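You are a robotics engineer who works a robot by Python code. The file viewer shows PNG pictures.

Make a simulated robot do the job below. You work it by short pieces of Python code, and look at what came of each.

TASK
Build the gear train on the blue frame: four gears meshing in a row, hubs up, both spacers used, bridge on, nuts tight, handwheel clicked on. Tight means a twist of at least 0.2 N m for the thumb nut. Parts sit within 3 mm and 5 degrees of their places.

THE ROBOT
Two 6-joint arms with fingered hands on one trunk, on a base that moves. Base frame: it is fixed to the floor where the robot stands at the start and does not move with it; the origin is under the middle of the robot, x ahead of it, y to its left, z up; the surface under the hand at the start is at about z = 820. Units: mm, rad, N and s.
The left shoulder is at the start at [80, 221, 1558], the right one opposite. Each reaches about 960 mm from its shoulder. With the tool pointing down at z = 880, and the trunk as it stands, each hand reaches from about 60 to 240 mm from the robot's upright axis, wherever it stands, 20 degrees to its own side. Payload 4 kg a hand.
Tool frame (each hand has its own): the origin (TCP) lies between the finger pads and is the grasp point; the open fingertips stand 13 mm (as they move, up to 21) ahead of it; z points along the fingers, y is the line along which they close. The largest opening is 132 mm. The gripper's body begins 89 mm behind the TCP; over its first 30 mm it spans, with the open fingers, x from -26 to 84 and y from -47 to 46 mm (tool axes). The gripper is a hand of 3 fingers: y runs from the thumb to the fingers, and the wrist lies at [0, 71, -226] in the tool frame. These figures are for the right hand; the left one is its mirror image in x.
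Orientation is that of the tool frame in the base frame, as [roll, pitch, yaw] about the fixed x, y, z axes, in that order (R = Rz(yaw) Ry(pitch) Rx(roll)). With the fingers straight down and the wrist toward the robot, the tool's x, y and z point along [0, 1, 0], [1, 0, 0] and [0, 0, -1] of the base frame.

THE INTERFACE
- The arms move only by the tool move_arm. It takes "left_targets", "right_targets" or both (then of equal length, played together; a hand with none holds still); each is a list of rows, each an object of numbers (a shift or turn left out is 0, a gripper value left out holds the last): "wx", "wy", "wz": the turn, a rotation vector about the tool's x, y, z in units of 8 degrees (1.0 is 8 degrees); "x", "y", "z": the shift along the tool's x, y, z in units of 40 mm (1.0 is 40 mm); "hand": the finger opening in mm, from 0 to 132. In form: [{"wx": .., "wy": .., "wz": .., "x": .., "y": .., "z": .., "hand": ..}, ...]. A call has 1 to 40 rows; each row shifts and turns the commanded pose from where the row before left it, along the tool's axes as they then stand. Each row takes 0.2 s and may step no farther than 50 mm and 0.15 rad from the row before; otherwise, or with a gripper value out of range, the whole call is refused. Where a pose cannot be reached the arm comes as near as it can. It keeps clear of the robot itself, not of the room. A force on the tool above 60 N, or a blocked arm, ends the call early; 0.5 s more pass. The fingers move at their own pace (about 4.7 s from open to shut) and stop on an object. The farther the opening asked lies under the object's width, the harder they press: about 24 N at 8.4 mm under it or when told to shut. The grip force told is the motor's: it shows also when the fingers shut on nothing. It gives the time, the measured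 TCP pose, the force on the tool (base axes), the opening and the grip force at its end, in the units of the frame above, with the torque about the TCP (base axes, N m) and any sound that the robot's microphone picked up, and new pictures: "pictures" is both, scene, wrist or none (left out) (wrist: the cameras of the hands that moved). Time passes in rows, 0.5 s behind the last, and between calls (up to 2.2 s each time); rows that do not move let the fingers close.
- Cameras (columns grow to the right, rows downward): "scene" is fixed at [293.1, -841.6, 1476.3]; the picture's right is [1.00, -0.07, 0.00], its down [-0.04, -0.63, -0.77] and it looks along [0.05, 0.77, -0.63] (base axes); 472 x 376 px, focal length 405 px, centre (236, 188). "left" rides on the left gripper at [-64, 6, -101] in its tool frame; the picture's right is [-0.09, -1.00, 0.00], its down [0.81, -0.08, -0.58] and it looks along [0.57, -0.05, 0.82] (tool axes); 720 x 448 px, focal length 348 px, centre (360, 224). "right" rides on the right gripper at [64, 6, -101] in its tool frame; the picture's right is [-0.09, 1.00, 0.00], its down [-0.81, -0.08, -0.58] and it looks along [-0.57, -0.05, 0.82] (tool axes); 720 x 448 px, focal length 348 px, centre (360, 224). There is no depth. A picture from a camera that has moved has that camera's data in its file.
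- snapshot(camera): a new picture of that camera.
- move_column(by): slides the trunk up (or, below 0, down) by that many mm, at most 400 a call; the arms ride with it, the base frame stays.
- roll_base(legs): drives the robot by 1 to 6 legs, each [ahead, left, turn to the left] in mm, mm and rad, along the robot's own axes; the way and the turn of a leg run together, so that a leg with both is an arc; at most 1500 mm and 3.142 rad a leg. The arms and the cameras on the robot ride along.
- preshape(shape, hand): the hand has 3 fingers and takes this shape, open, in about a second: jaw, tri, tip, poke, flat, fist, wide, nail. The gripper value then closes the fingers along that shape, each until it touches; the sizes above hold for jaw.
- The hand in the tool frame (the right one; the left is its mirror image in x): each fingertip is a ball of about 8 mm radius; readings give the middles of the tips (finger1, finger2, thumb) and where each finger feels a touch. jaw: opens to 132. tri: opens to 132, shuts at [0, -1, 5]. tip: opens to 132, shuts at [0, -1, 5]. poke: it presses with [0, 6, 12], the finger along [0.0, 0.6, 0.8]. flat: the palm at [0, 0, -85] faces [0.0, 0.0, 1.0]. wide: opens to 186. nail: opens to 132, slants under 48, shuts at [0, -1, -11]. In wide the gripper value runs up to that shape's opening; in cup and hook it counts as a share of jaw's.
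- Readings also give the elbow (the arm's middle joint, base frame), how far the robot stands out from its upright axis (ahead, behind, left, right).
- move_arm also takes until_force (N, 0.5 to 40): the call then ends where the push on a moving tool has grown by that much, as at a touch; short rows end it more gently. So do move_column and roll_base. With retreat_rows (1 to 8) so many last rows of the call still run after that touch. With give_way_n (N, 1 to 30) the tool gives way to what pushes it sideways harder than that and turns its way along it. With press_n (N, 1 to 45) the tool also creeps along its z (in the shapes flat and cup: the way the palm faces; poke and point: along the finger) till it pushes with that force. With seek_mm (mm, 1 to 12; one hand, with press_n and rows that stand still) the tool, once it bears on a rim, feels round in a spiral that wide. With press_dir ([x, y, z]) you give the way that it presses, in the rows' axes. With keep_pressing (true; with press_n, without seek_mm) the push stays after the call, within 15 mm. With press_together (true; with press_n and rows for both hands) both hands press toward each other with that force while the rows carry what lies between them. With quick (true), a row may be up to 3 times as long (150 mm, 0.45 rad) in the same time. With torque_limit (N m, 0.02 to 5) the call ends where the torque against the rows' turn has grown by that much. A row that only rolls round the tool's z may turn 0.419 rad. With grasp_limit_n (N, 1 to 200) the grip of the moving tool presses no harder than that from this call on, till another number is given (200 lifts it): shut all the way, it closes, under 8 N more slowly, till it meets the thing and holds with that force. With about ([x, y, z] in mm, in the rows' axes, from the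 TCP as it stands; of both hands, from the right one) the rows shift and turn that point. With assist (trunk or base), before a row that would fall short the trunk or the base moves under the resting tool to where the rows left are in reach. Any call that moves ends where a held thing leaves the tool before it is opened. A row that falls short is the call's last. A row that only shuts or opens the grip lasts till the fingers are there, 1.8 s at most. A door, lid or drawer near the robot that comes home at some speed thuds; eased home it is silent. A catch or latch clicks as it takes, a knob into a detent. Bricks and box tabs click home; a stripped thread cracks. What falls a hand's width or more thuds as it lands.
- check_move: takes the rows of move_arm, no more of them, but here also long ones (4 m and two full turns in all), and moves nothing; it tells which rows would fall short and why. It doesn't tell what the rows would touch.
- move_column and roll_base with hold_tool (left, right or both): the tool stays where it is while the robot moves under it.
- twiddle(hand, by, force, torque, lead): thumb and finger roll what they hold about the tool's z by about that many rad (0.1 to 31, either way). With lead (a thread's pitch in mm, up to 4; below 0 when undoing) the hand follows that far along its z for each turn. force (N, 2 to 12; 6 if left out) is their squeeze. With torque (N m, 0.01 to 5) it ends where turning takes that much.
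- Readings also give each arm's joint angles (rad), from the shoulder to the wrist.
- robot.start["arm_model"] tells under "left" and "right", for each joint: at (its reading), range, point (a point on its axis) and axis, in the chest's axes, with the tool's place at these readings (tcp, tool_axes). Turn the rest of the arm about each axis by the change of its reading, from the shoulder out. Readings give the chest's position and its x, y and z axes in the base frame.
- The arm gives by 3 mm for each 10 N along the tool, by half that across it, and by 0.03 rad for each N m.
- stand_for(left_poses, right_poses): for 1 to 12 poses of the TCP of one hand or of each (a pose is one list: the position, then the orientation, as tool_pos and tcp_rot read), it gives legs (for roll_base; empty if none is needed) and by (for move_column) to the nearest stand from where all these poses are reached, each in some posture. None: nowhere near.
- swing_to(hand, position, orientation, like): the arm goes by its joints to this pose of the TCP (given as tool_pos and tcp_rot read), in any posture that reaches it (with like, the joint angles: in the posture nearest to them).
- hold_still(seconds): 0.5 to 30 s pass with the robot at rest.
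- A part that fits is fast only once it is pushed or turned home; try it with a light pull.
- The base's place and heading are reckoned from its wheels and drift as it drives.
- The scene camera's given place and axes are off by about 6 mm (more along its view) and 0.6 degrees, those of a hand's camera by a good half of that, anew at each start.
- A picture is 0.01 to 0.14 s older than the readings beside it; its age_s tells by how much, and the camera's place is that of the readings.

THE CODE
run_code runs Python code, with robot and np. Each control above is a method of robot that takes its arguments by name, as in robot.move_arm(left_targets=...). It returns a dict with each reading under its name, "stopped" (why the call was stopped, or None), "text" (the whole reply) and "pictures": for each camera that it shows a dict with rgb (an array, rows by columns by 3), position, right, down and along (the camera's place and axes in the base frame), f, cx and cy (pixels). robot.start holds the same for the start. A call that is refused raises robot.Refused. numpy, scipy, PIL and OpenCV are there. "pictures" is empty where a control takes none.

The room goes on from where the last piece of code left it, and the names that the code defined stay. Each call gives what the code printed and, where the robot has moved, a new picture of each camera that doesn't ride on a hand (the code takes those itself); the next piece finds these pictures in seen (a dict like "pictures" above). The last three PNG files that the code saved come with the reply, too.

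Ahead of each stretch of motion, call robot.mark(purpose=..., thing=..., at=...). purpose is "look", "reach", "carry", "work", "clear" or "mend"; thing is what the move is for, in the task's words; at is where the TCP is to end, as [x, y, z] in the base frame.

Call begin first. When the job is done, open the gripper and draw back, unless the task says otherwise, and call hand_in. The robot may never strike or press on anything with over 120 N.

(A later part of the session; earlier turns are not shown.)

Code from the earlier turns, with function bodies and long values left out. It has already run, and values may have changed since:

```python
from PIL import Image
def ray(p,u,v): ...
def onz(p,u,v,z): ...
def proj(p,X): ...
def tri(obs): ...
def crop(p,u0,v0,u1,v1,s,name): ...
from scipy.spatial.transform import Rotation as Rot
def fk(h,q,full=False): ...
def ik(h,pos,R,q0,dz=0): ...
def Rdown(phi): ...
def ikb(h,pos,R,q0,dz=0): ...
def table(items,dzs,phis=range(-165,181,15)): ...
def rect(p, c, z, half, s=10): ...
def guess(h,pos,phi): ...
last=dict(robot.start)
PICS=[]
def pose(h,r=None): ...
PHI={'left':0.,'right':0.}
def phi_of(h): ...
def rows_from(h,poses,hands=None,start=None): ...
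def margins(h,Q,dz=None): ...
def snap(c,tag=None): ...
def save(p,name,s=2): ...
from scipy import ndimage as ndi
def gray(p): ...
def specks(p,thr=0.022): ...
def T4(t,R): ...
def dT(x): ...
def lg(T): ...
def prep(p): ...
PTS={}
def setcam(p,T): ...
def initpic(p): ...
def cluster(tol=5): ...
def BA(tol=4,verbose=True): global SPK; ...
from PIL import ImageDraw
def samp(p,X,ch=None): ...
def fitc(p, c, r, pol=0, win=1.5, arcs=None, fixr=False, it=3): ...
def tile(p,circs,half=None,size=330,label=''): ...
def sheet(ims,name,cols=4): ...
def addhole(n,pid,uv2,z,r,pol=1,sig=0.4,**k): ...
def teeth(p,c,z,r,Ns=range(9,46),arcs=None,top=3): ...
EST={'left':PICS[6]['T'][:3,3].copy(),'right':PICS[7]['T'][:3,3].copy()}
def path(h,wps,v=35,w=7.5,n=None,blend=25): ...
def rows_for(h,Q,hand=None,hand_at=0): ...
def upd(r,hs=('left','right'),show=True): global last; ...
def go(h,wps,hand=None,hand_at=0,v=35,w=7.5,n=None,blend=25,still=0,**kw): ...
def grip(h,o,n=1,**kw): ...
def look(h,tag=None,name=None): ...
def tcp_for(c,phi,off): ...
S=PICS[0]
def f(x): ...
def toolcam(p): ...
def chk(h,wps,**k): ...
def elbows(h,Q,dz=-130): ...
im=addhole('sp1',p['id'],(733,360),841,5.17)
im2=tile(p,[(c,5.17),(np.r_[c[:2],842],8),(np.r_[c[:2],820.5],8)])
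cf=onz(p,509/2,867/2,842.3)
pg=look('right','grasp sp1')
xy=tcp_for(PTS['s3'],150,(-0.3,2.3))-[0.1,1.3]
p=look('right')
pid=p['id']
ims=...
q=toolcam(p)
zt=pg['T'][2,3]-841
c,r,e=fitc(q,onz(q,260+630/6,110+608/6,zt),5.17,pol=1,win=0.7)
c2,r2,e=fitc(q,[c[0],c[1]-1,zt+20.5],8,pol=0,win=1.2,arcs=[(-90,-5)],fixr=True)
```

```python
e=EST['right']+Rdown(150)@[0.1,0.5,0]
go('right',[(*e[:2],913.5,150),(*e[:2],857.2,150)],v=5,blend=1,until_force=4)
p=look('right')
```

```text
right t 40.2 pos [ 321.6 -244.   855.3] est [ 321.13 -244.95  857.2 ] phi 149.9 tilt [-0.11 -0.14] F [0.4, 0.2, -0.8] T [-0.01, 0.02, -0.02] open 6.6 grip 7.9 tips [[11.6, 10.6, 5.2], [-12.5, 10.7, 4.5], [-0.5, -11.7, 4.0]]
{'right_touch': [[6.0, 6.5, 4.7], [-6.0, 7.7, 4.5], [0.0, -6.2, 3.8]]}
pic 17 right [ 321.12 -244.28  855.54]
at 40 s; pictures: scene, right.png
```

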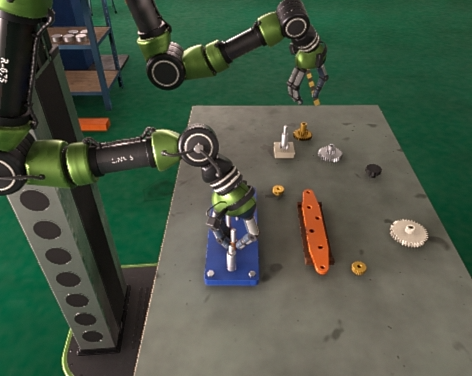

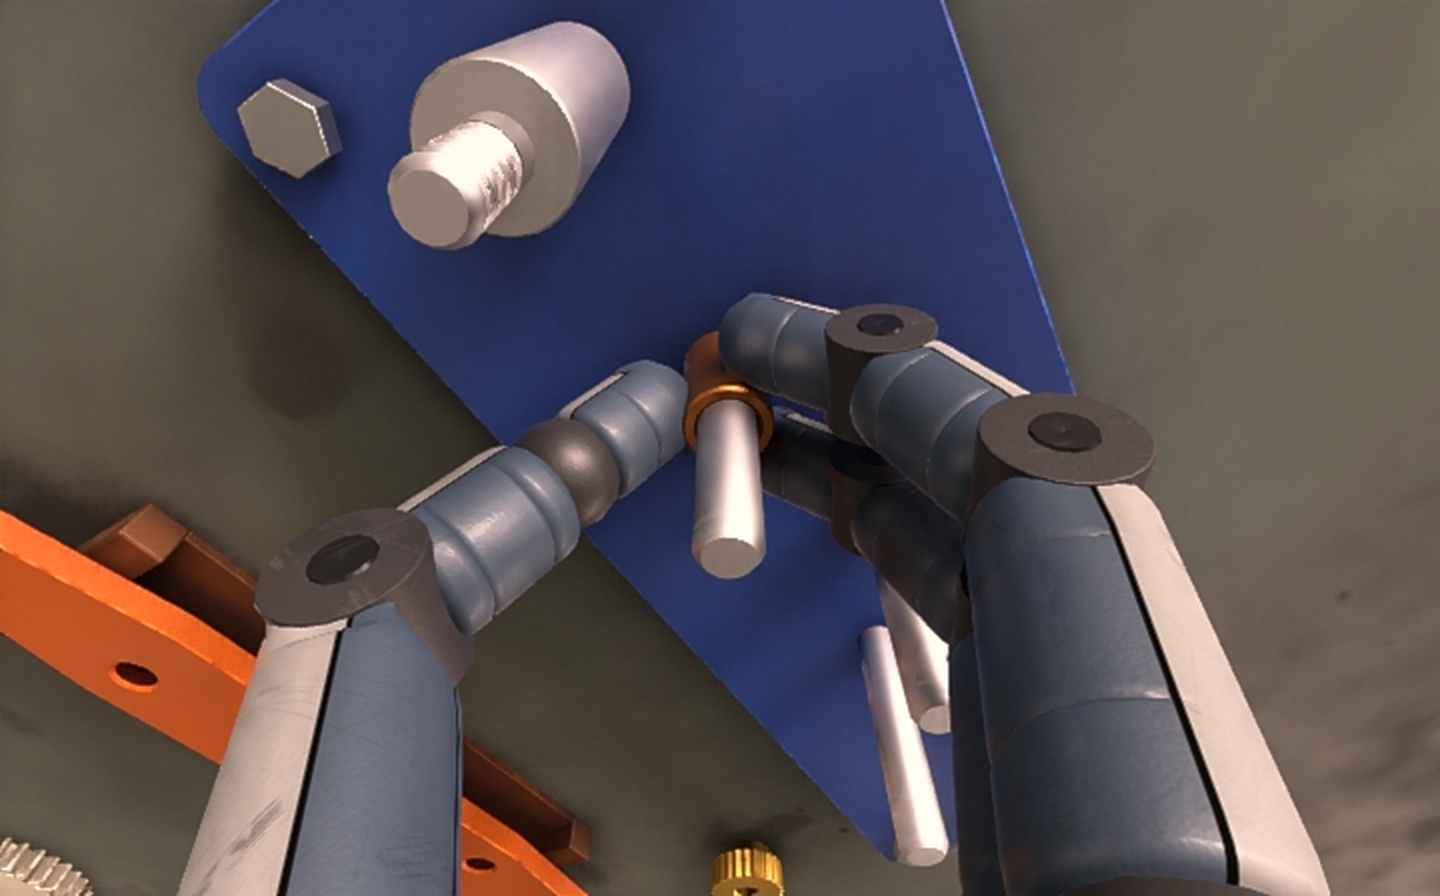

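```python
pid=p['id']
ims=[addhole('s3',pid,None,890.7,3.8,pol=0,win=.7,fixr=True),addhole('b5',pid,None,839,5.1),addhole('pR',pid,(495,146),882,9,pol=-1,arcs=[(-70,-10),(40,120)],sig=.6),addhole('studR',pid,(430,205),903,3.05,pol=0,win=.5)]
sheet(ims,'a.png');BA(2.5,False);print(PTS['pR'],PTS['studR'])
print('input top',tri([(S,856/3,380/3),(PICS[4],457/2,259/2)]))
def go2(L,R,handL=None,handR=None,v=35,w=7.5,blend=25,nL=None,**kw):
    QL=path('left',L,v,w,None,blend);QR=path('right',R,v,w,None,blend);n=max(len(QL),len(QR))
    QL=path('left',L,v,w,n,blend);QR=path('right',R,v,w,n,blend)
    a=dict(left_targets=rows_for('left',QL,handL),right_targets=rows_for('right',QR,handR))
    c=robot.check_move(**a)['text']
    if not c.startswith('every row'):print(c,margins('left',QL),margins('right',QR));raise RuntimeError('reach')
    r=robot.move_arm(**a,**kw)
    for h,Q in(('left',QL),('right',QR)):EST[h]=Q[-1,:3].copy();PHI[h]=Q[-1,3]
    return upd(r)
robot.mark(purpose='clear',thing='long spacer',at=[560,-420,950])
grip('right',21)
xy=tcp_for(PTS['brass'],-160,(0,2.2))
robot.mark(purpose='reach',thing='brass gear (left hand), while the right hand draws back',at=[*map(float,xy),862])
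go2([(*xy,900,-160),(*xy,881,-160)],[(*EST['right'][:2],940,150),(560,-420,950,140)],handL=28)
p=look('left');addhole('brass',p['id'],None,863.9,5.15);BA(2.5,False);print(p['T'][:3,3],np.linalg.inv(p['T'])@np.r_[PTS['brass'],1])
```

```text
s3 17 [ 319.54 -242.84  890.7 ] 3.8 0.06
b5 17 [ 502.71 -259.49  839.  ] 5.04 0.14
pR 17 [ 310.72 -296.91  882.  ] 8.85 0.05
studR 17 [ 310.6  -296.87  903.  ] 2.95 0.03
mounts {'left': array([ 4.05, -1.71,  0.56, -0.19, -2.63,  1.49]), 'right': array([ 0.77,  0.29, -1.85,  3.98,  0.3 , -1.62])} sd [0.6  1.14 1.43 2.55 1.86 1.99 0.41 0.96 1.3  0.81 1.01 0.93 1.57] table 819.72 n 223 med err 0.094
[ 311.83 -296.8   878.71] [ 311.52 -296.8   901.21]
input top (array([489.74, 135.58, 906.31]), [array([-0.1, -0. ]), array([0.2, 0.2])])
right t 41.3 pos [ 321.5 -244.   855.2] est [ 321.13 -244.95  857.2 ] phi 149.9 tilt [-0.11 -0.14] F [1.2, 0.3, 0.4] T [0.01, -0.02, 0.01] open 20.9 grip 0.0 tips [[11.5, 18.1, 4.9], [-13.0, 18.1, 5.0], [-0.3, -19.4, 3.5]]
{'left_mean force': [-0.01, -0.17, 0.29], 'right_mean force': [-0.04, -0.01, -0.17]}
left t 44.6 pos [564.9 219.7 881.9] est [564.31 219.36 881.  ] phi -159.4 tilt [-0.13  0.08] F [0.3, 0.1, -0.4] T [-0.01, 0.03, -0.04] open 28.2 grip 0.0 tips [[-11.5, 20.5, 5.0], [12.1, 20.6, 5.4], [-0.3, -22.8, 4.0]]
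right t 44.6 pos [ 560.1 -420.7  948.3] est [ 560. -420.  950.] phi 139.9 tilt [-0.04  0.18] F [-0.7, 0.5, 0.1] T [-0.02, -0.01, 0.0] open 21.2 grip 0.1 tips [[11.5, 18.9, 5.0], [-11.8, 20.0, 5.6], [-0.3, -19.4, 3.5]]
pic 18 left [564.92 219.76 881.43]
brass 18 [562.97 217.76 863.9 ] 5.17 0.05
mounts {'left': array([ 4.1 , -1.69,  0.86,  0.65, -3.38,  1.79]), 'right': array([ 0.76,  0.38, -1.96,  3.95,  0.24, -1.5 ])} sd [0.52 1.04 1.37 2.01 1.69 1.91 0.41 0.95 1.29 0.81 1.01 0.93 1.56] table 819.86 n 234 med err 0.098
[564.46 220.04 881.06] [ 0.75  2.52 16.89  1.  ]
at 45 s; pictures: scene, a.png, left.png
```

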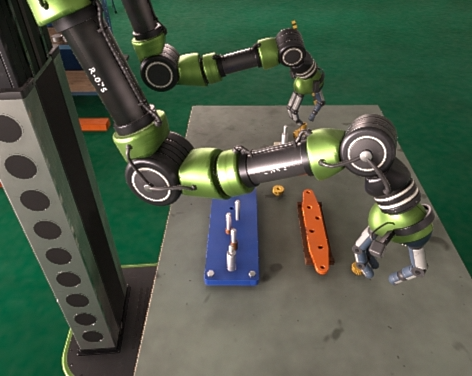

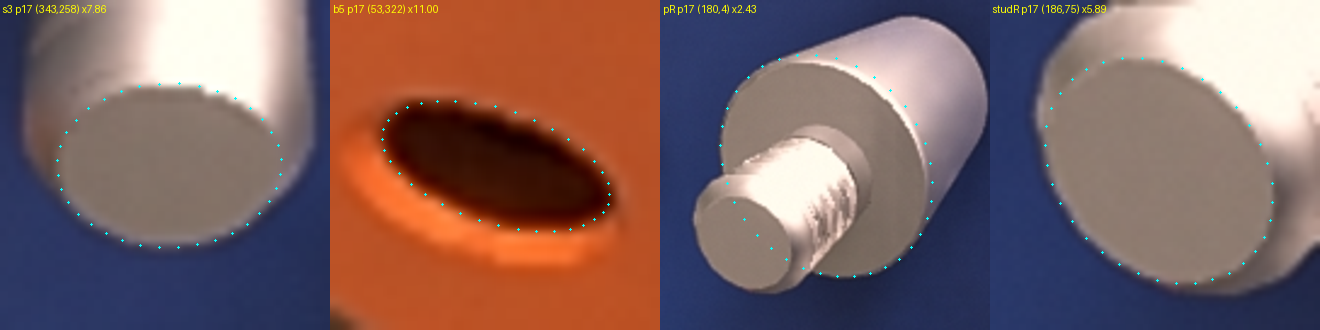

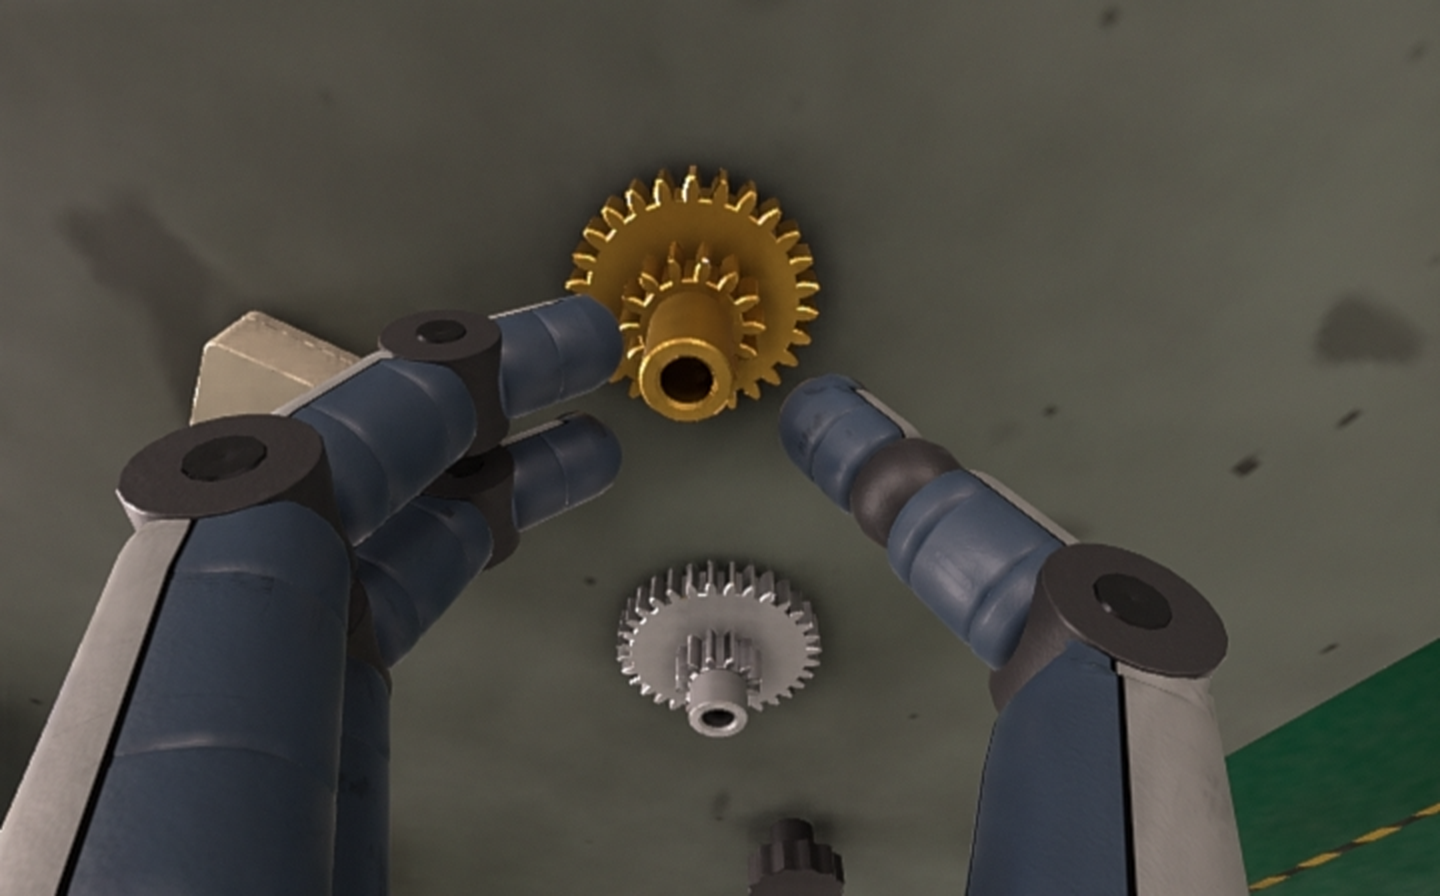

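```python
addhole('silver',p['id'],None,853,5.1)
e=EST['left']+Rdown(-160)@[0.4,0.3,20]
go('left',[(*e,-160)],v=12,hand=22)
grip('left',0,n=2,grasp_limit_n=16)
pg=look('left','grasp brass');crop(pg,250,80,450,280,4,'b.png')
assert last['left_opening']>5
xy=tcp_for(PTS['s1'],-165,(0.3,2.2))
robot.mark(purpose='carry',thing='brass gear',at=[*map(float,xy),877])
go('left',[(*e[:2],975,-160),(xy[0]+10,xy[1]+15,970,-165),(*xy,940,-165)],blend=35,v=30)
p=look('left');crop(p,250,80,450,280,6,'a.png')
```

```text
silver 18 [621.39 108.63 853.  ] 4.91 0.08
left t 45.8 pos [564.8 219.5 860.6] est [564.17 218.88 861.  ] phi -159.4 tilt [-0.23  0.04] F [-0.4, 0.6, -0.1] T [0.0, 0.0, -0.02] open 21.5 grip 0.1 tips [[-11.5, 18.7, 6.2], [12.3, 19.4, 5.6], [-0.1, -19.9, 4.3]]
left t 47.3 pos [562.5 220.2 860.6] est [564.17 218.88 861.  ] phi -159.6 tilt [-0.23  0.04] F [-0.2, 0.4, 0.3] T [-0.01, 0.03, -0.03] open 8.4 grip 15.8 tips [[-12.5, 10.7, 5.6], [11.8, 12.6, 4.6], [-0.4, -12.0, 3.1]]
{'left_mean force': [0.13, 0.02, 0.18], 'left_touch': [[-6.9, 8.4, 5.5], [7.4, 9.2, 5.1], [-0.4, -5.1, 3.7]], 'right_mean force': [-0.06, 0.13, -0.14]}
pic 19 left [562.97 219.57 860.16]
left t 52.7 pos [ 337.6 -151.   938.8] est [ 336.47 -150.81  940.  ] phi -164.6 tilt [ 0.05 -0.05] F [1.0, 0.4, -2.2] T [0.01, -0.02, 0.0] open 7.3 grip 15.8 tips [[-12.5, 10.7, 5.6], [11.8, 12.6, 4.6], [0.3, -11.7, 3.7]]
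{'left_touch': [[-6.8, 7.6, 5.5], [7.7, 8.2, 4.4], [-0.4, -5.5, 4.4]]}
pic 20 left [ 338.02 -150.27  938.82]
at 53 s; pictures: scene, b.png, left.png, a.png
```

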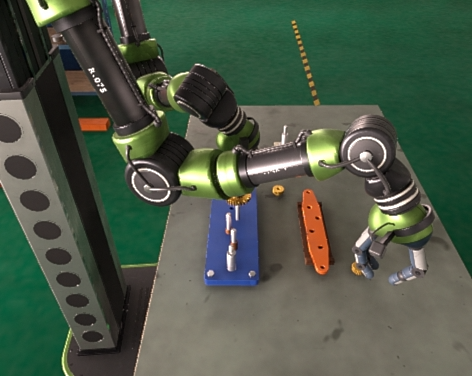

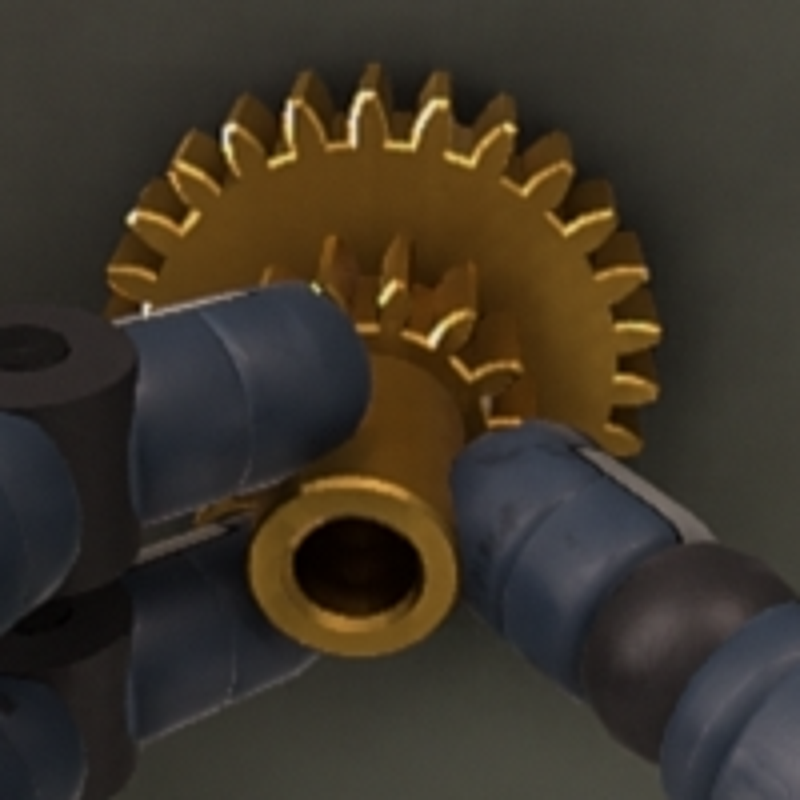

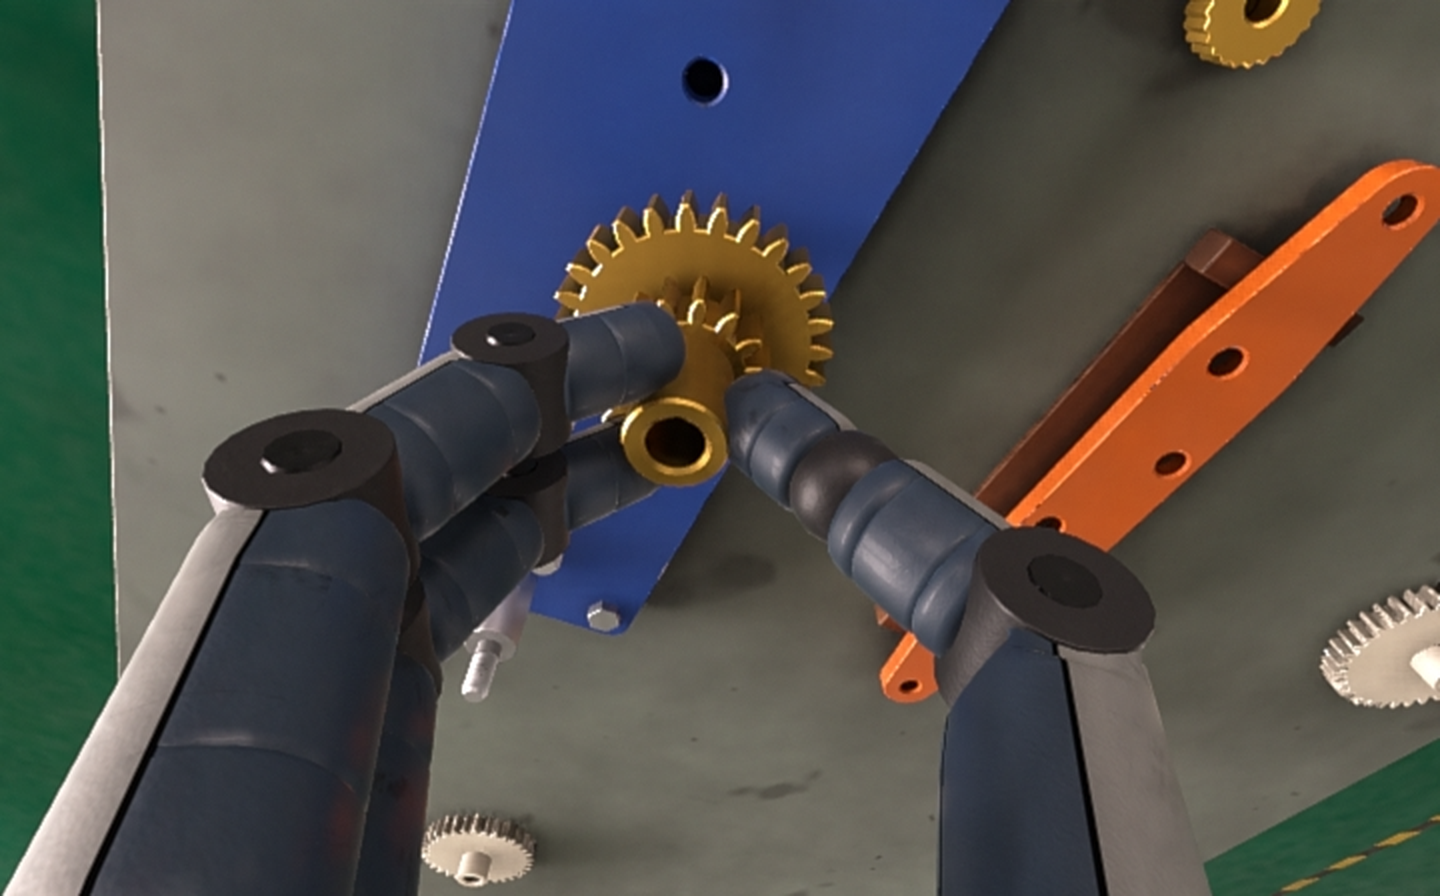

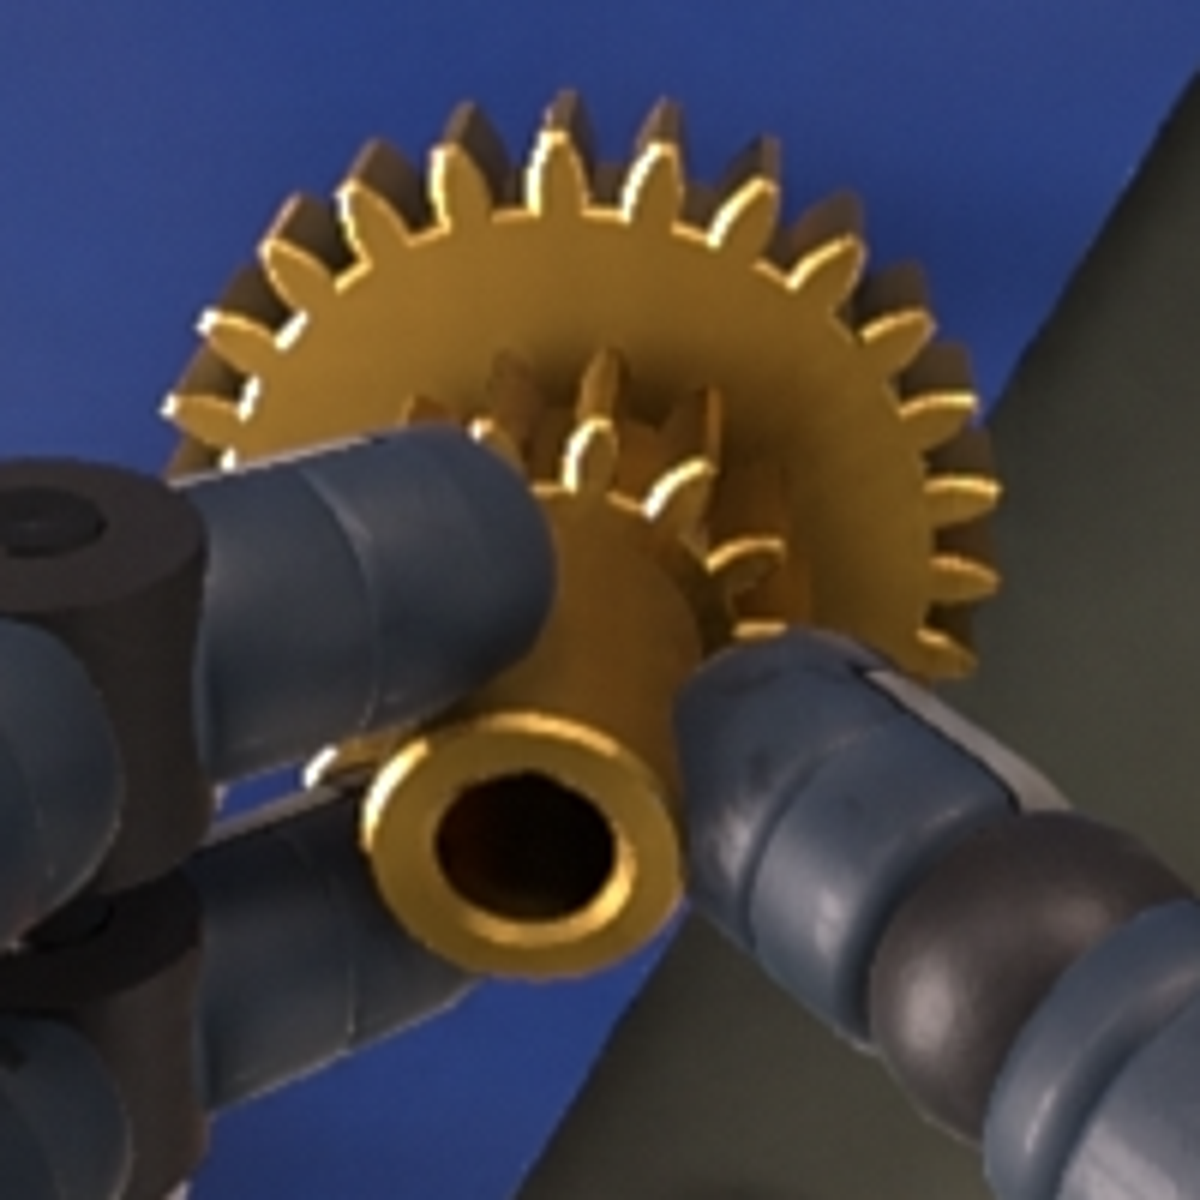

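```python
def gear_outline(N,ph,arcs):
    prof=[(-1.8,1.55),(-1,1.55),(0,1.35),(0.8,1.0),(1.5,0.62)] if N>20 else [(-1.6,1.3),(-0.8,1.4),(0,1.33),(0.8,0.98),(1.5,0.55)]
    Pp=[];Nn=[]
    for k in range(N):
        a=ph+360*k/N
        if arcs and not any((a-s)%360<=(e-s) for s,e in arcs):continue
        u=np.array([np.cos(np.radians(a)),np.sin(np.radians(a)),0]);t=np.array([-u[1],u[0],0])
        for dr,hw in prof:
            for sg in(-1,1):
                Pp.append(u*(N+dr)+sg*hw*t);n=sg*t+u*np.clip((dr+1)*0.25,0,1);Nn.append(n/np.linalg.norm(n))
        Pp.append(u*(N+2));Nn.append(u)
        for da in(-.1,0,.1):
            b=np.radians(a+360/N*(.5+da));u2=np.array([np.cos(b),np.sin(b),0]);Pp.append(u2*(N-2.55));Nn.append(u2)
    return np.array(Pp),np.array(Nn)
def gradmag(p):
    if 'gx' not in p:
        f=np.sqrt(p['rgb'].astype(float));p['gx']=ndi.gaussian_filter(f,(.7,.7,0),order=(0,1,0));p['gy']=ndi.gaussian_filter(f,(.7,.7,0),order=(1,0,0))
def edge_score(p,X,Nn):
    gradmag(p);uv=proj(p,X)-.5;t=proj(p,X+0.2*np.cross([0,0,1],Nn))-.5-uv;t/=np.linalg.norm(t,axis=1,keepdims=True)
    g=np.stack([ndi.map_coordinates(p['gx'][...,k],[uv[:,1],uv[:,0]],order=1)*-t[:,1]+ndi.map_coordinates(p['gy'][...,k],[uv[:,1],uv[:,0]],order=1)*t[:,0] for k in range(3)],1)
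    return np.sqrt(np.linalg.norm(g,axis=1)).mean()
from scipy.optimize import minimize
def fitgear(p,c,N,arcs=None,freez=False,rng=1.5,fixc=False,ph0=None):
    c=np.array(c,float);best=[]
    g=[0] if fixc else np.arange(-rng,rng+.01,.5)
    for ph in (np.arange(0,360/N,360/N/16) if ph0 is None else ph0+np.linspace(-.15,.15,5)*360/N):
        Pp,Nn=gear_outline(N,ph,arcs)
        for dx in g:
            for dy in g:best.append((edge_score(p,c+[dx,dy,0]+Pp,Nn),ph,dx,dy))
    s,ph,dx,dy=max(best);Pp,Nn=gear_outline(N,ph,arcs)
    def tf(x):
        R=Rot.from_rotvec([0,0,x[0]/N]).as_matrix();cc=c+([0,0,0] if fixc else [x[1],x[2],x[3] if freez else 0]);return cc,Pp@R.T,Nn@R.T
    def f(x):
        cc,A,B=tf(x);return -edge_score(p,cc+A,B)
    x0=np.array([0,dx,dy,0.]);r=minimize(f,x0,method='Nelder-Mead',options=dict(initial_simplex=np.r_[[x0],x0+0.3*np.eye(4)],xatol=.01,fatol=1e-5))
    cc,A,B=tf(r.x);return cc,(ph+np.degrees(r.x[0]/N))%(360/N),-r.fun,cc+A
def tilep(p,X,size=700,label='',k=1.25):
    al=proj(p,X);uv=(al.max(0)+al.min(0))/2;half=int(max(abs(al-uv).max()*k,10))
    u0,v0=int(uv[0])-half,int(uv[1])-half;s=size/(2*half)
    im=Image.fromarray(p['rgb']).crop((u0,v0,u0+2*half,v0+2*half)).resize((size,size),Image.BICUBIC);d=ImageDraw.Draw(im)
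    for q in (al-[u0,v0])*s:d.ellipse([q[0]-1,q[1]-1,q[0]+1,q[1]+1],fill=(0,255,255))
    d.text((3,3),'%s p%d (%d,%d) x%.2f'%(label,p['id'],u0,v0,s),fill=(255,255,0));return im
def circ(c,r,n=36):
    a=np.linspace(0,2*np.pi,n,endpoint=False);return np.array(c)+r*np.c_[np.cos(a),np.sin(a),0*a]
pid=p['id']
ims=[addhole('hole',pid,(704,80),835.3,5.1),addhole('b1',pid,(1400,209),839,4.2),addhole('b2',pid,(1226,361),839,5.1),addhole('b3',pid,(1170,463),839,5.1),addhole('b6',pid,(908,686),839,4.2,sig=.6)]
sheet(ims,'a.png',5);BA(2.5)
q=toolcam(p);zt=pg['T'][2,3]-PTS['brass'][2]
c,r,e=fitc(q,onz(q,250+526/6,80+845/6,zt),5.17,pol=1,win=0.7);print(c,r,e)
g=fitgear(q,[c[0],c[1],zt+34],27,[(115,290)]);print(g[:3]);g2=fitgear(q,[c[0],c[1],zt+34],27,[(115,290)],freez=True);print(g2[:3])
tilep(q,np.r_[g[3],circ(c,r)],1000).save('b.png')
print('s1 in tool',np.linalg.inv(p['T'])@np.r_[PTS['s1'],1])
```

```text
hole 20 [ 323.33 -113.64  835.3 ] 5.39 0.13
b1 20 [518.26 -74.82 839.  ] 4.23 0.09
b2 20 [ 508.09 -130.15  839.  ] 5.13 0.05
b3 20 [ 519.78 -169.    839.  ] 5.12 0.09
b6 20 [ 496.19 -313.29  839.  ] 3.89 0.09
mounts {'left': array([ 4.18, -1.99,  0.71, -0.34, -3.48,  0.27]), 'right': array([ 0.73,  0.43, -1.99,  4.13,  0.27, -1.58])} sd [0.42 0.96 1.29 1.21 1.1  1.14 0.37 0.93 1.27 0.79 0.9  0.82 1.54] table 819.92 n 256 med err 0.098
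15 right tcp [ 257.05 -366.56  839.52] x [ 0.45  0.66  0.24 -0.32 -0.06  0.2 ] nobs 5
16 right tcp [ 321.79 -244.41  912.81] x [ 0.38 -0.43  0.24  0.33 -0.17 -0.71] nobs 16
17 right tcp [ 320.85 -244.22  856.33] x [ 0.09  0.26 -0.79 -0.9  -0.28 -0.39] nobs 9
18 left tcp [564.37 219.84 881.04] x [-0.26  0.48  0.39 -0.23 -0.93  0.79] nobs 10
19 left tcp [563.81 219.89 860.22] x [-0.01 -0.89 -0.06  0.09 -0.   -0.12] nobs 7
20 left tcp [ 337.19 -150.13  939.04] x [-0.35  0.76 -0.23 -0.93  0.5  -0.13] nobs 11
b1 [516.92 -74.41 839.11] sd [0.46 0.41 1.58] err [0.02 0.05 0.03]
b2 [ 506.95 -129.68  839.09] sd [0.41 0.38 1.57] err [0.09 0.16 0.08]
b3 [ 518.67 -168.45  839.25] sd [0.34 0.32 1.55] err [0.07 0.04 0.09 0.12]
b4 [ 496.15 -209.16  839.16] sd [0.33 0.3  1.55] err [0.06 0.06 0.22 0.18 0.16]
b5 [ 503.93 -259.07  839.13] sd [0.31 0.3  1.55] err [0.13 0.18 0.06 0.2  0.12 0.17 0.24]
b6 [ 495.63 -313.3   839.12] sd [0.31 0.32 1.55] err [0.21 0.   0.09 0.07 0.11]
brass [562.16 218.44 864.1 ] sd [0.35 0.36 1.57] err [0.09 0.19 0.1  0.1 ]
hole [ 322.36 -113.51  835.53] sd [0.32 0.41 1.57] err [0.25 0.15 0.12]
nut1 [445.2  -48.95 835.49] sd [0.99 1.23 1.79] err [0.15 0.06 0.11 0.11]
pR [ 311.92 -296.9   879.02] sd [0.66 0.34 2.48] err [0.2  0.18]
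s1 [ 334.48 -151.8   891.04] sd [0.38 0.57 1.6 ] err [0.04 0.08 0.1  0.1 ]
s2 [ 311.92 -192.4   890.9 ] sd [0.37 0.5  1.61] err [0.11 0.06]
s3 [ 319.56 -242.57  891.3 ] sd [0.34 0.33 1.57] err [0.16 0.3  0.11 0.23]
silver [620.97 109.42 853.63] sd [0.53 0.82 1.71] err [0.23 0.08 0.08]
sp2 [ 571.46 -452.95  830.07] sd [0.38 0.37 1.58] err [0.18 0.21 0.1  0.16 0.23]
studR [ 311.61 -296.9   901.49] sd [0.52 0.34 1.85] err [0.08 0.04]
white [ 718.4  -218.48  842.08] sd [0.46 0.41 1.58] err [0.05 0.25 0.13]
[ 0.92  3.52 -3.88] 5.078905813177621 0.06058610541449472
(array([-0.06,  2.38, 30.12]), np.float64(0.8565311955005184), np.float64(1.5780504007354528))
(array([-0.64,  2.27, 28.47]), np.float64(0.7924971451275924), np.float64(1.6381422561749732))
s1 in tool [ 0.79  3.02 48.01  1.  ]
at 53 s; pictures: a.png, b.png
```

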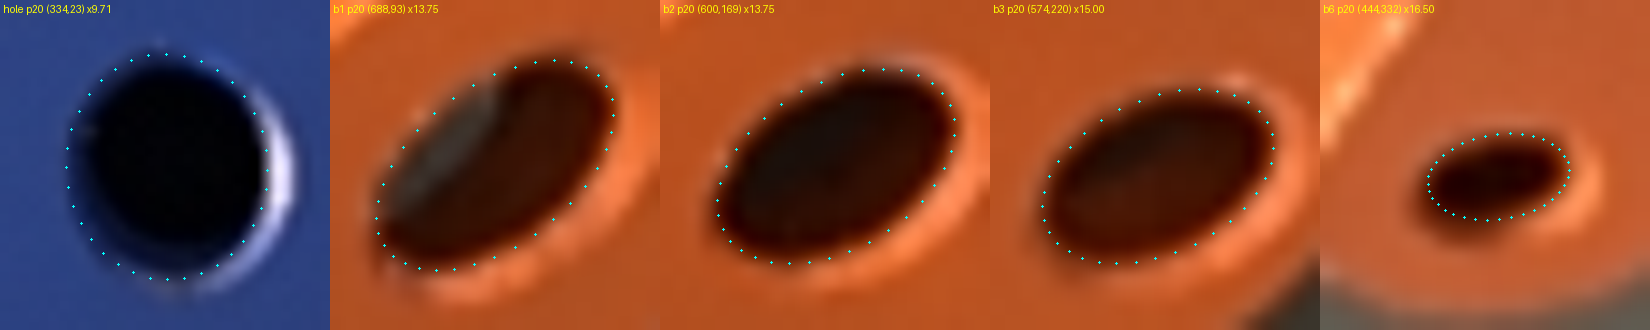

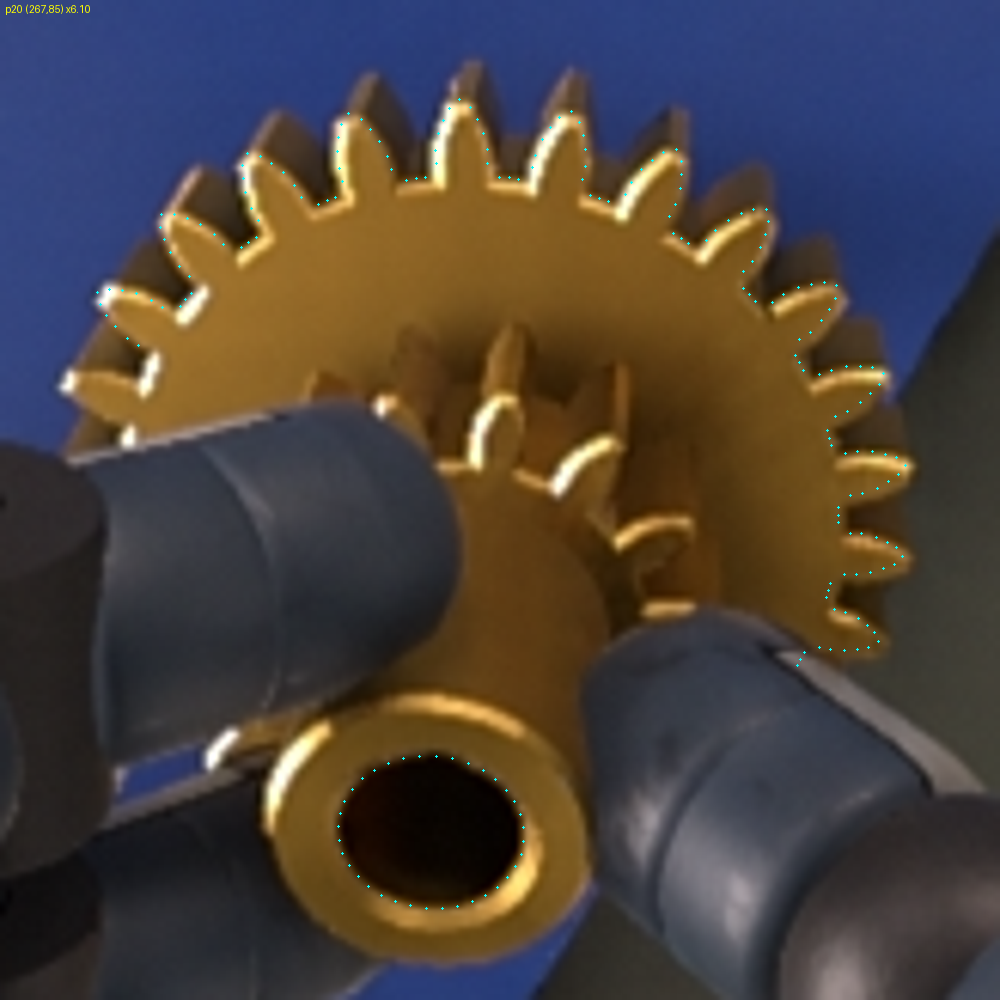

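```python
for pid in (18,19,6,1):
    pp=PICS[pid];qq=toolcam(pp);cb=(np.linalg.inv(pp['T'])@np.r_[PTS['brass'],1])[:3];cg=(np.linalg.inv(pp['T'])@np.r_[PTS['brass']-[0,0,34],1])[:3]
    ch=fitc(qq,cb,5.17,pol=1)[0]
    g=fitgear(qq,cg,27,[(115,290)] if pid>6 else None);print(pid,'hole',ch,cb,'gear',g[0],cg,g[1])
```

```text
18 hole [ 0.61  2.5  16.94] [ 0.58  2.53 16.94] gear [ 0.19  2.61 50.94] [ 0.65  2.47 50.94] 1.9255434807540655
19 hole [ 1.01  3.11 -3.88] [ 0.78  2.06 -3.88] gear [ 0.26  2.52 30.12] [ 0.85  1.95 30.12] 1.450174289832225
6 hole [-0.42  0.35 92.34] [-0.39  0.4  92.34] gear [ -0.7    0.5  126.34] [ -0.36   0.42 126.34] 6.74723699037535
1 hole [ -1.89 -38.51  78.06] [ -1.85 -38.47  78.06] gear [ -2.2  -38.54 112.06] [ -1.87 -38.47 112.06] 1.4594046901583138
at 53 s; pictures: none, as the robot has not moved
```

```python
TILT={'left':np.zeros(3),'right':np.zeros(3)}
def RC(h):return Rot.from_rotvec(TILT[h]).as_matrix()@Rdown(PHI[h])
def rows_for(h,Q,hand=None,hand_at=0):
    hs=[None]*len(Q)
    if hand is not None:hs[min(hand_at,len(Q)-1)]=hand
    return rows_from(h,[(q[:3],Rot.from_rotvec(TILT[h]*(1-(i+1)/len(Q))).as_matrix()@Rdown(q[3])) for i,q in enumerate(Q)],hs,start=(EST[h],RC(h)))
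_go,_go2=go,go2
def go(h,*a,**k):
    r=_go(h,*a,**k);TILT[h]=np.zeros(3);return r
def go2(*a,**k):
    r=_go2(*a,**k);TILT['left']=np.zeros(3);TILT['right']=np.zeros(3);return r
def setR(h,R):
    ax=np.cross([0,0,-1.],R[:,2]);TILT[h]=ax*(np.arcsin(np.linalg.norm(ax))/max(np.linalg.norm(ax),1e-12))
    R0=Rot.from_rotvec(-TILT[h]).as_matrix()@R;a=np.degrees(np.arctan2(R0[1,1],R0[0,1]));PHI[h]=a+360*np.round((PHI[h]-a)/360)
def run(h,rows,**kw):
    c=robot.check_move(**{h+'_targets':rows})['text']
    if not c.startswith('every row'):print(c);raise RuntimeError('reach')
    off=EST[h]-pose(h)[0]
    r=robot.move_arm(**{h+'_targets':rows},**kw);p_,R=EST[h].copy(),RC(h)
    for w in rows:
        p_=p_+R@[40*w.get(k,0) for k in'xyz'];R=R@Rot.from_rotvec([np.radians(8)*w.get('w'+k,0) for k in'xyz']).as_matrix()
    EST[h]=p_;setR(h,R);upd(r,(h,))
    if r['stopped'] or 'press_n' in kw:
        EST[h][2]=pose(h)[0][2]+off[2]
        if np.linalg.norm(pose(h)[0]-EST[h])>4:EST[h]=pose(h)[0]+off
        if abs(phi_of(h)-PHI[h])>1:PHI[h]=phi_of(h)
    return r
def aligned(T,top,bot,dphi=0):
    R=T[:3,:3];a=R@(np.array(bot,float)-top);a/=np.linalg.norm(a)
    return Rot.from_rotvec([0,0,np.radians(dphi)]).as_matrix()@Rot.from_rotvec(np.cross(a,[0,0,-1.])).as_matrix()@R
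def ins_rows(h,T,top,bot,xy,z1,z2=None,dphi=0,step=5,n0=2):
    # level the held axis, put its foot over xy at height z1, then go straight down to z2
    R0=T[:3,:3];R1=aligned(T,top,bot,dphi);bot=np.array(bot,float);b0=T[:3,3]+R0@bot;b1=np.r_[xy[:2],z1];w=Rot.from_matrix(R1@R0.T).as_rotvec();ps=[]
    for t in np.arange(1,n0+1)/n0:
        R=Rot.from_rotvec(w*t).as_matrix()@R0;ps.append((b0+(b1-b0)*t-R@bot,R))
    if z2 is not None:
        n=int(np.ceil(abs(z1-z2)/step))
        for z in np.linspace(z1,z2,n+1)[1:]:ps.append((np.r_[xy[:2],z]-R1@bot,R1))
    return rows_from(h,ps,start=(T[:3,3],R0))
rows=ins_rows('left',p['T'],(0.92,3.52,-3.9),(0.25,1.95,40.2),PTS['s1'],894,835.6)
run('left',rows,until_force=7)
p=look('left');crop(p,250,80,450,280,6,'a.png')
```

```text
left t 56.1 pos [ 337.2 -149.1  876.5] est [ 336.8  -150.61  876.65] phi -164.9 tilt [-1.58 -1.32] F [-1.8, -2.9, -1.6] T [0.0, 0.0, 0.0] open 7.3 grip 16.4 tips [[-12.5, 10.7, 5.6], [11.4, 12.7, 5.1], [0.3, -11.7, 3.7]]
{'left_touch': [[-6.8, 8.2, 5.0], [8.1, 8.6, 4.5], [0.9, -5.3, 4.7]]}
pic 21 left [ 337.32 -150.11  876.19]
at 56 s; pictures: scene, left.png, a.png
```

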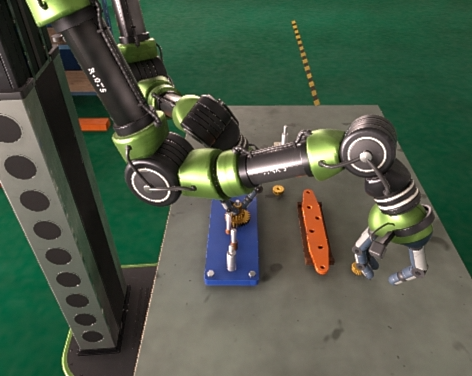

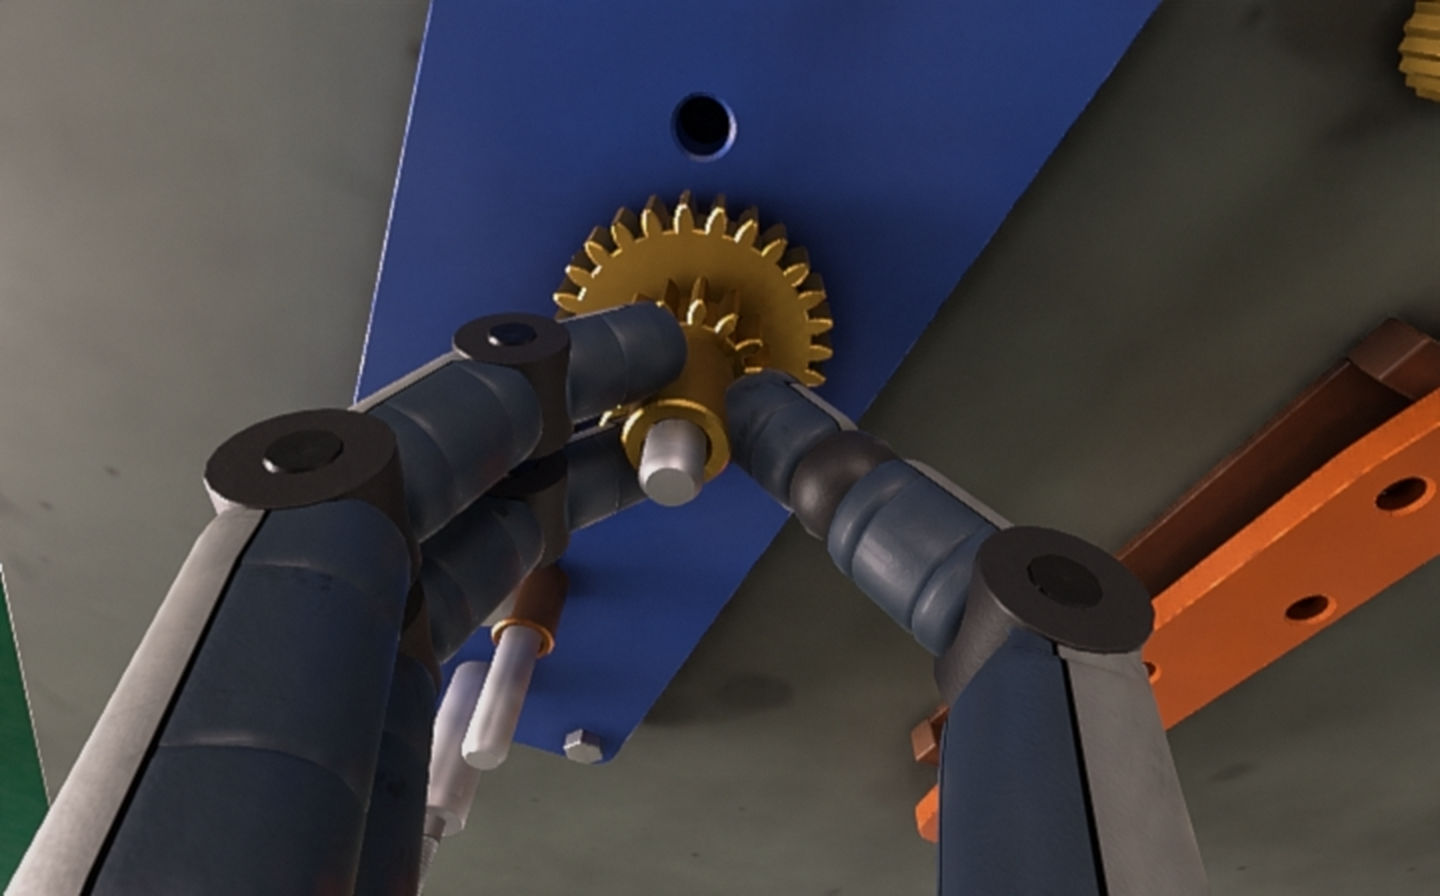

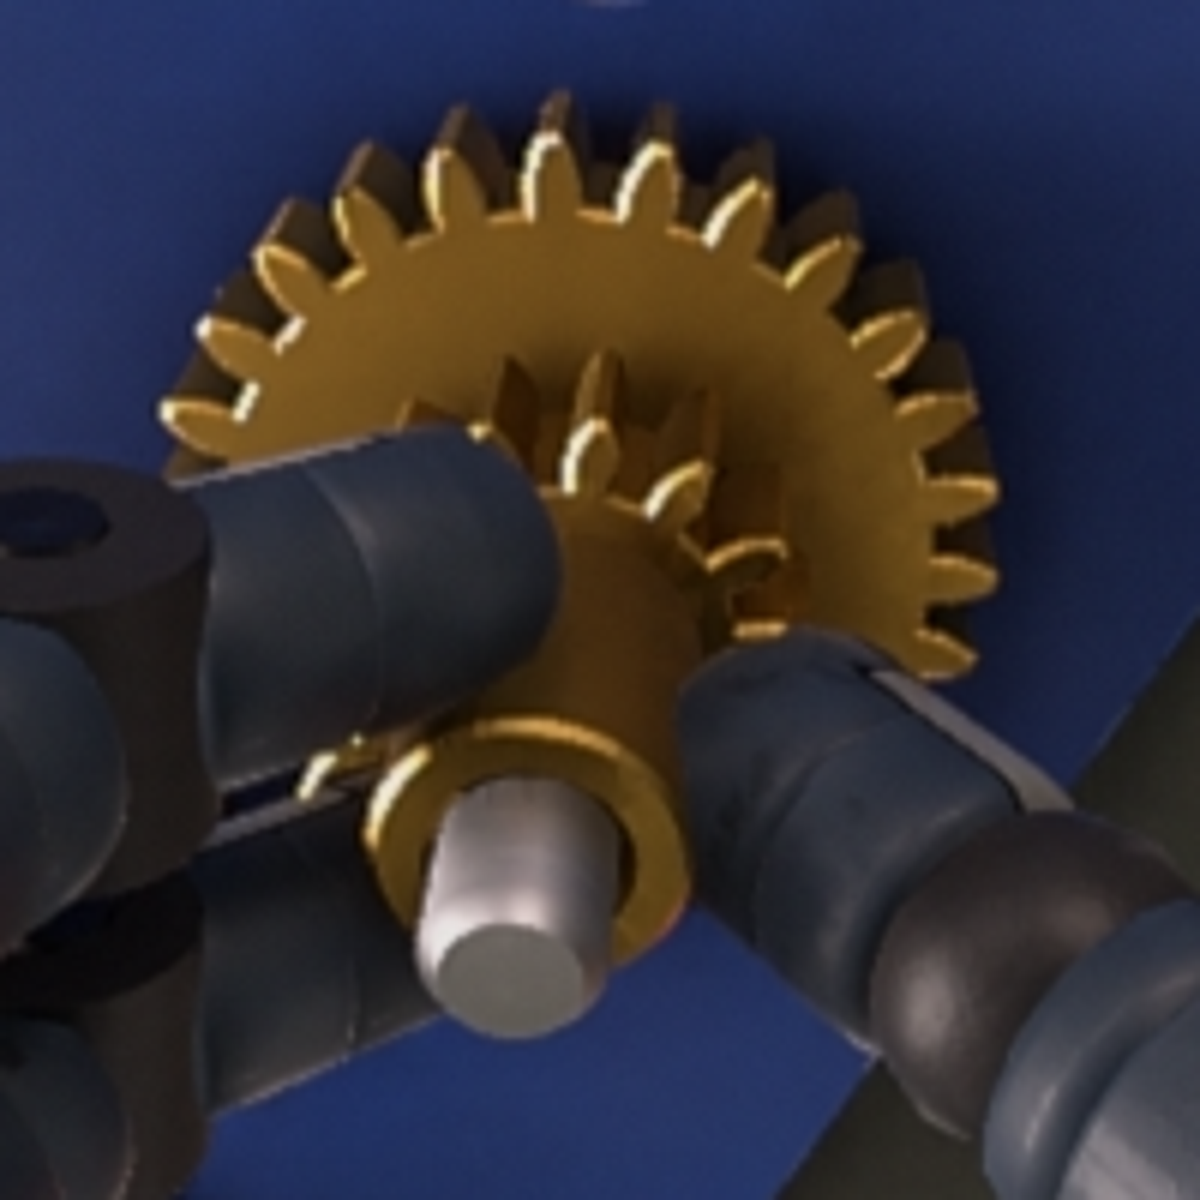

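```python
robot.mark(purpose='clear',thing='brass gear',at=[337,-150,935])
grip('left',26)
p=look('left','brass placed',name='b.png');pid=p['id'];pb=p
ims=[addhole('hole',pid,None,835.5,5.1,win=.8,fixr=True),addhole('s1',pid,None,891,3.8,pol=0,win=.8,fixr=True),addhole('b2',pid,None,839,5.1),addhole('b3',pid,None,839,5.1)]
xy=tcp_for((489.7,135.6),-165,(0.7,3))
robot.mark(purpose='reach',thing='input gear with its shaft',at=[*map(float,xy),879])
go('left',[(337,-150.5,940,-165),(xy[0]-8,xy[1]-15,945,-165),(*xy,926,-165)],blend=25,v=32)
p=look('left');crop(p,270,80,430,240,7,'a.png')
```

```text
left t 57.4 pos [ 336.6 -147.9  876.3] est [ 336.8  -150.61  876.65] phi -164.9 tilt [-1.61 -1.21] F [0.0, 0.6, -0.2] T [-0.01, -0.01, 0.02] open 26.6 grip 0.1 tips [[-11.9, 21.0, 4.5], [11.8, 21.4, 5.4], [0.2, -21.8, 3.9]]
{'left_mean force': [-0.41, -1.3, -0.26], 'right_mean force': [0.01, -0.27, 0.03]}
pic 22 left [ 337.55 -148.87  875.77]
hole 22 [ 322.07 -112.71  835.5 ] 5.1 0.14
s1 22 [ 334.81 -151.87  891.  ] 3.8 0.06
b2 22 [ 508.   -129.43  839.  ] 5.15 0.1
b3 22 [ 519.67 -168.33  839.  ] 5.15 0.13
left t 61.0 pos [494.  138.4 925.3] est [492.42 137.05 926.  ] phi -164.9 tilt [-0.19 -0.29] F [-0.4, 0.0, 0.9] T [-0.01, -0.01, -0.01] open 26.2 grip 0.0 tips [[-11.9, 21.0, 4.5], [12.4, 21.5, 5.0], [0.2, -21.8, 3.9]]
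pic 23 left [493.67 138.81 925.35]
at 61 s; pictures: scene, b.png, left.png, a.png
```

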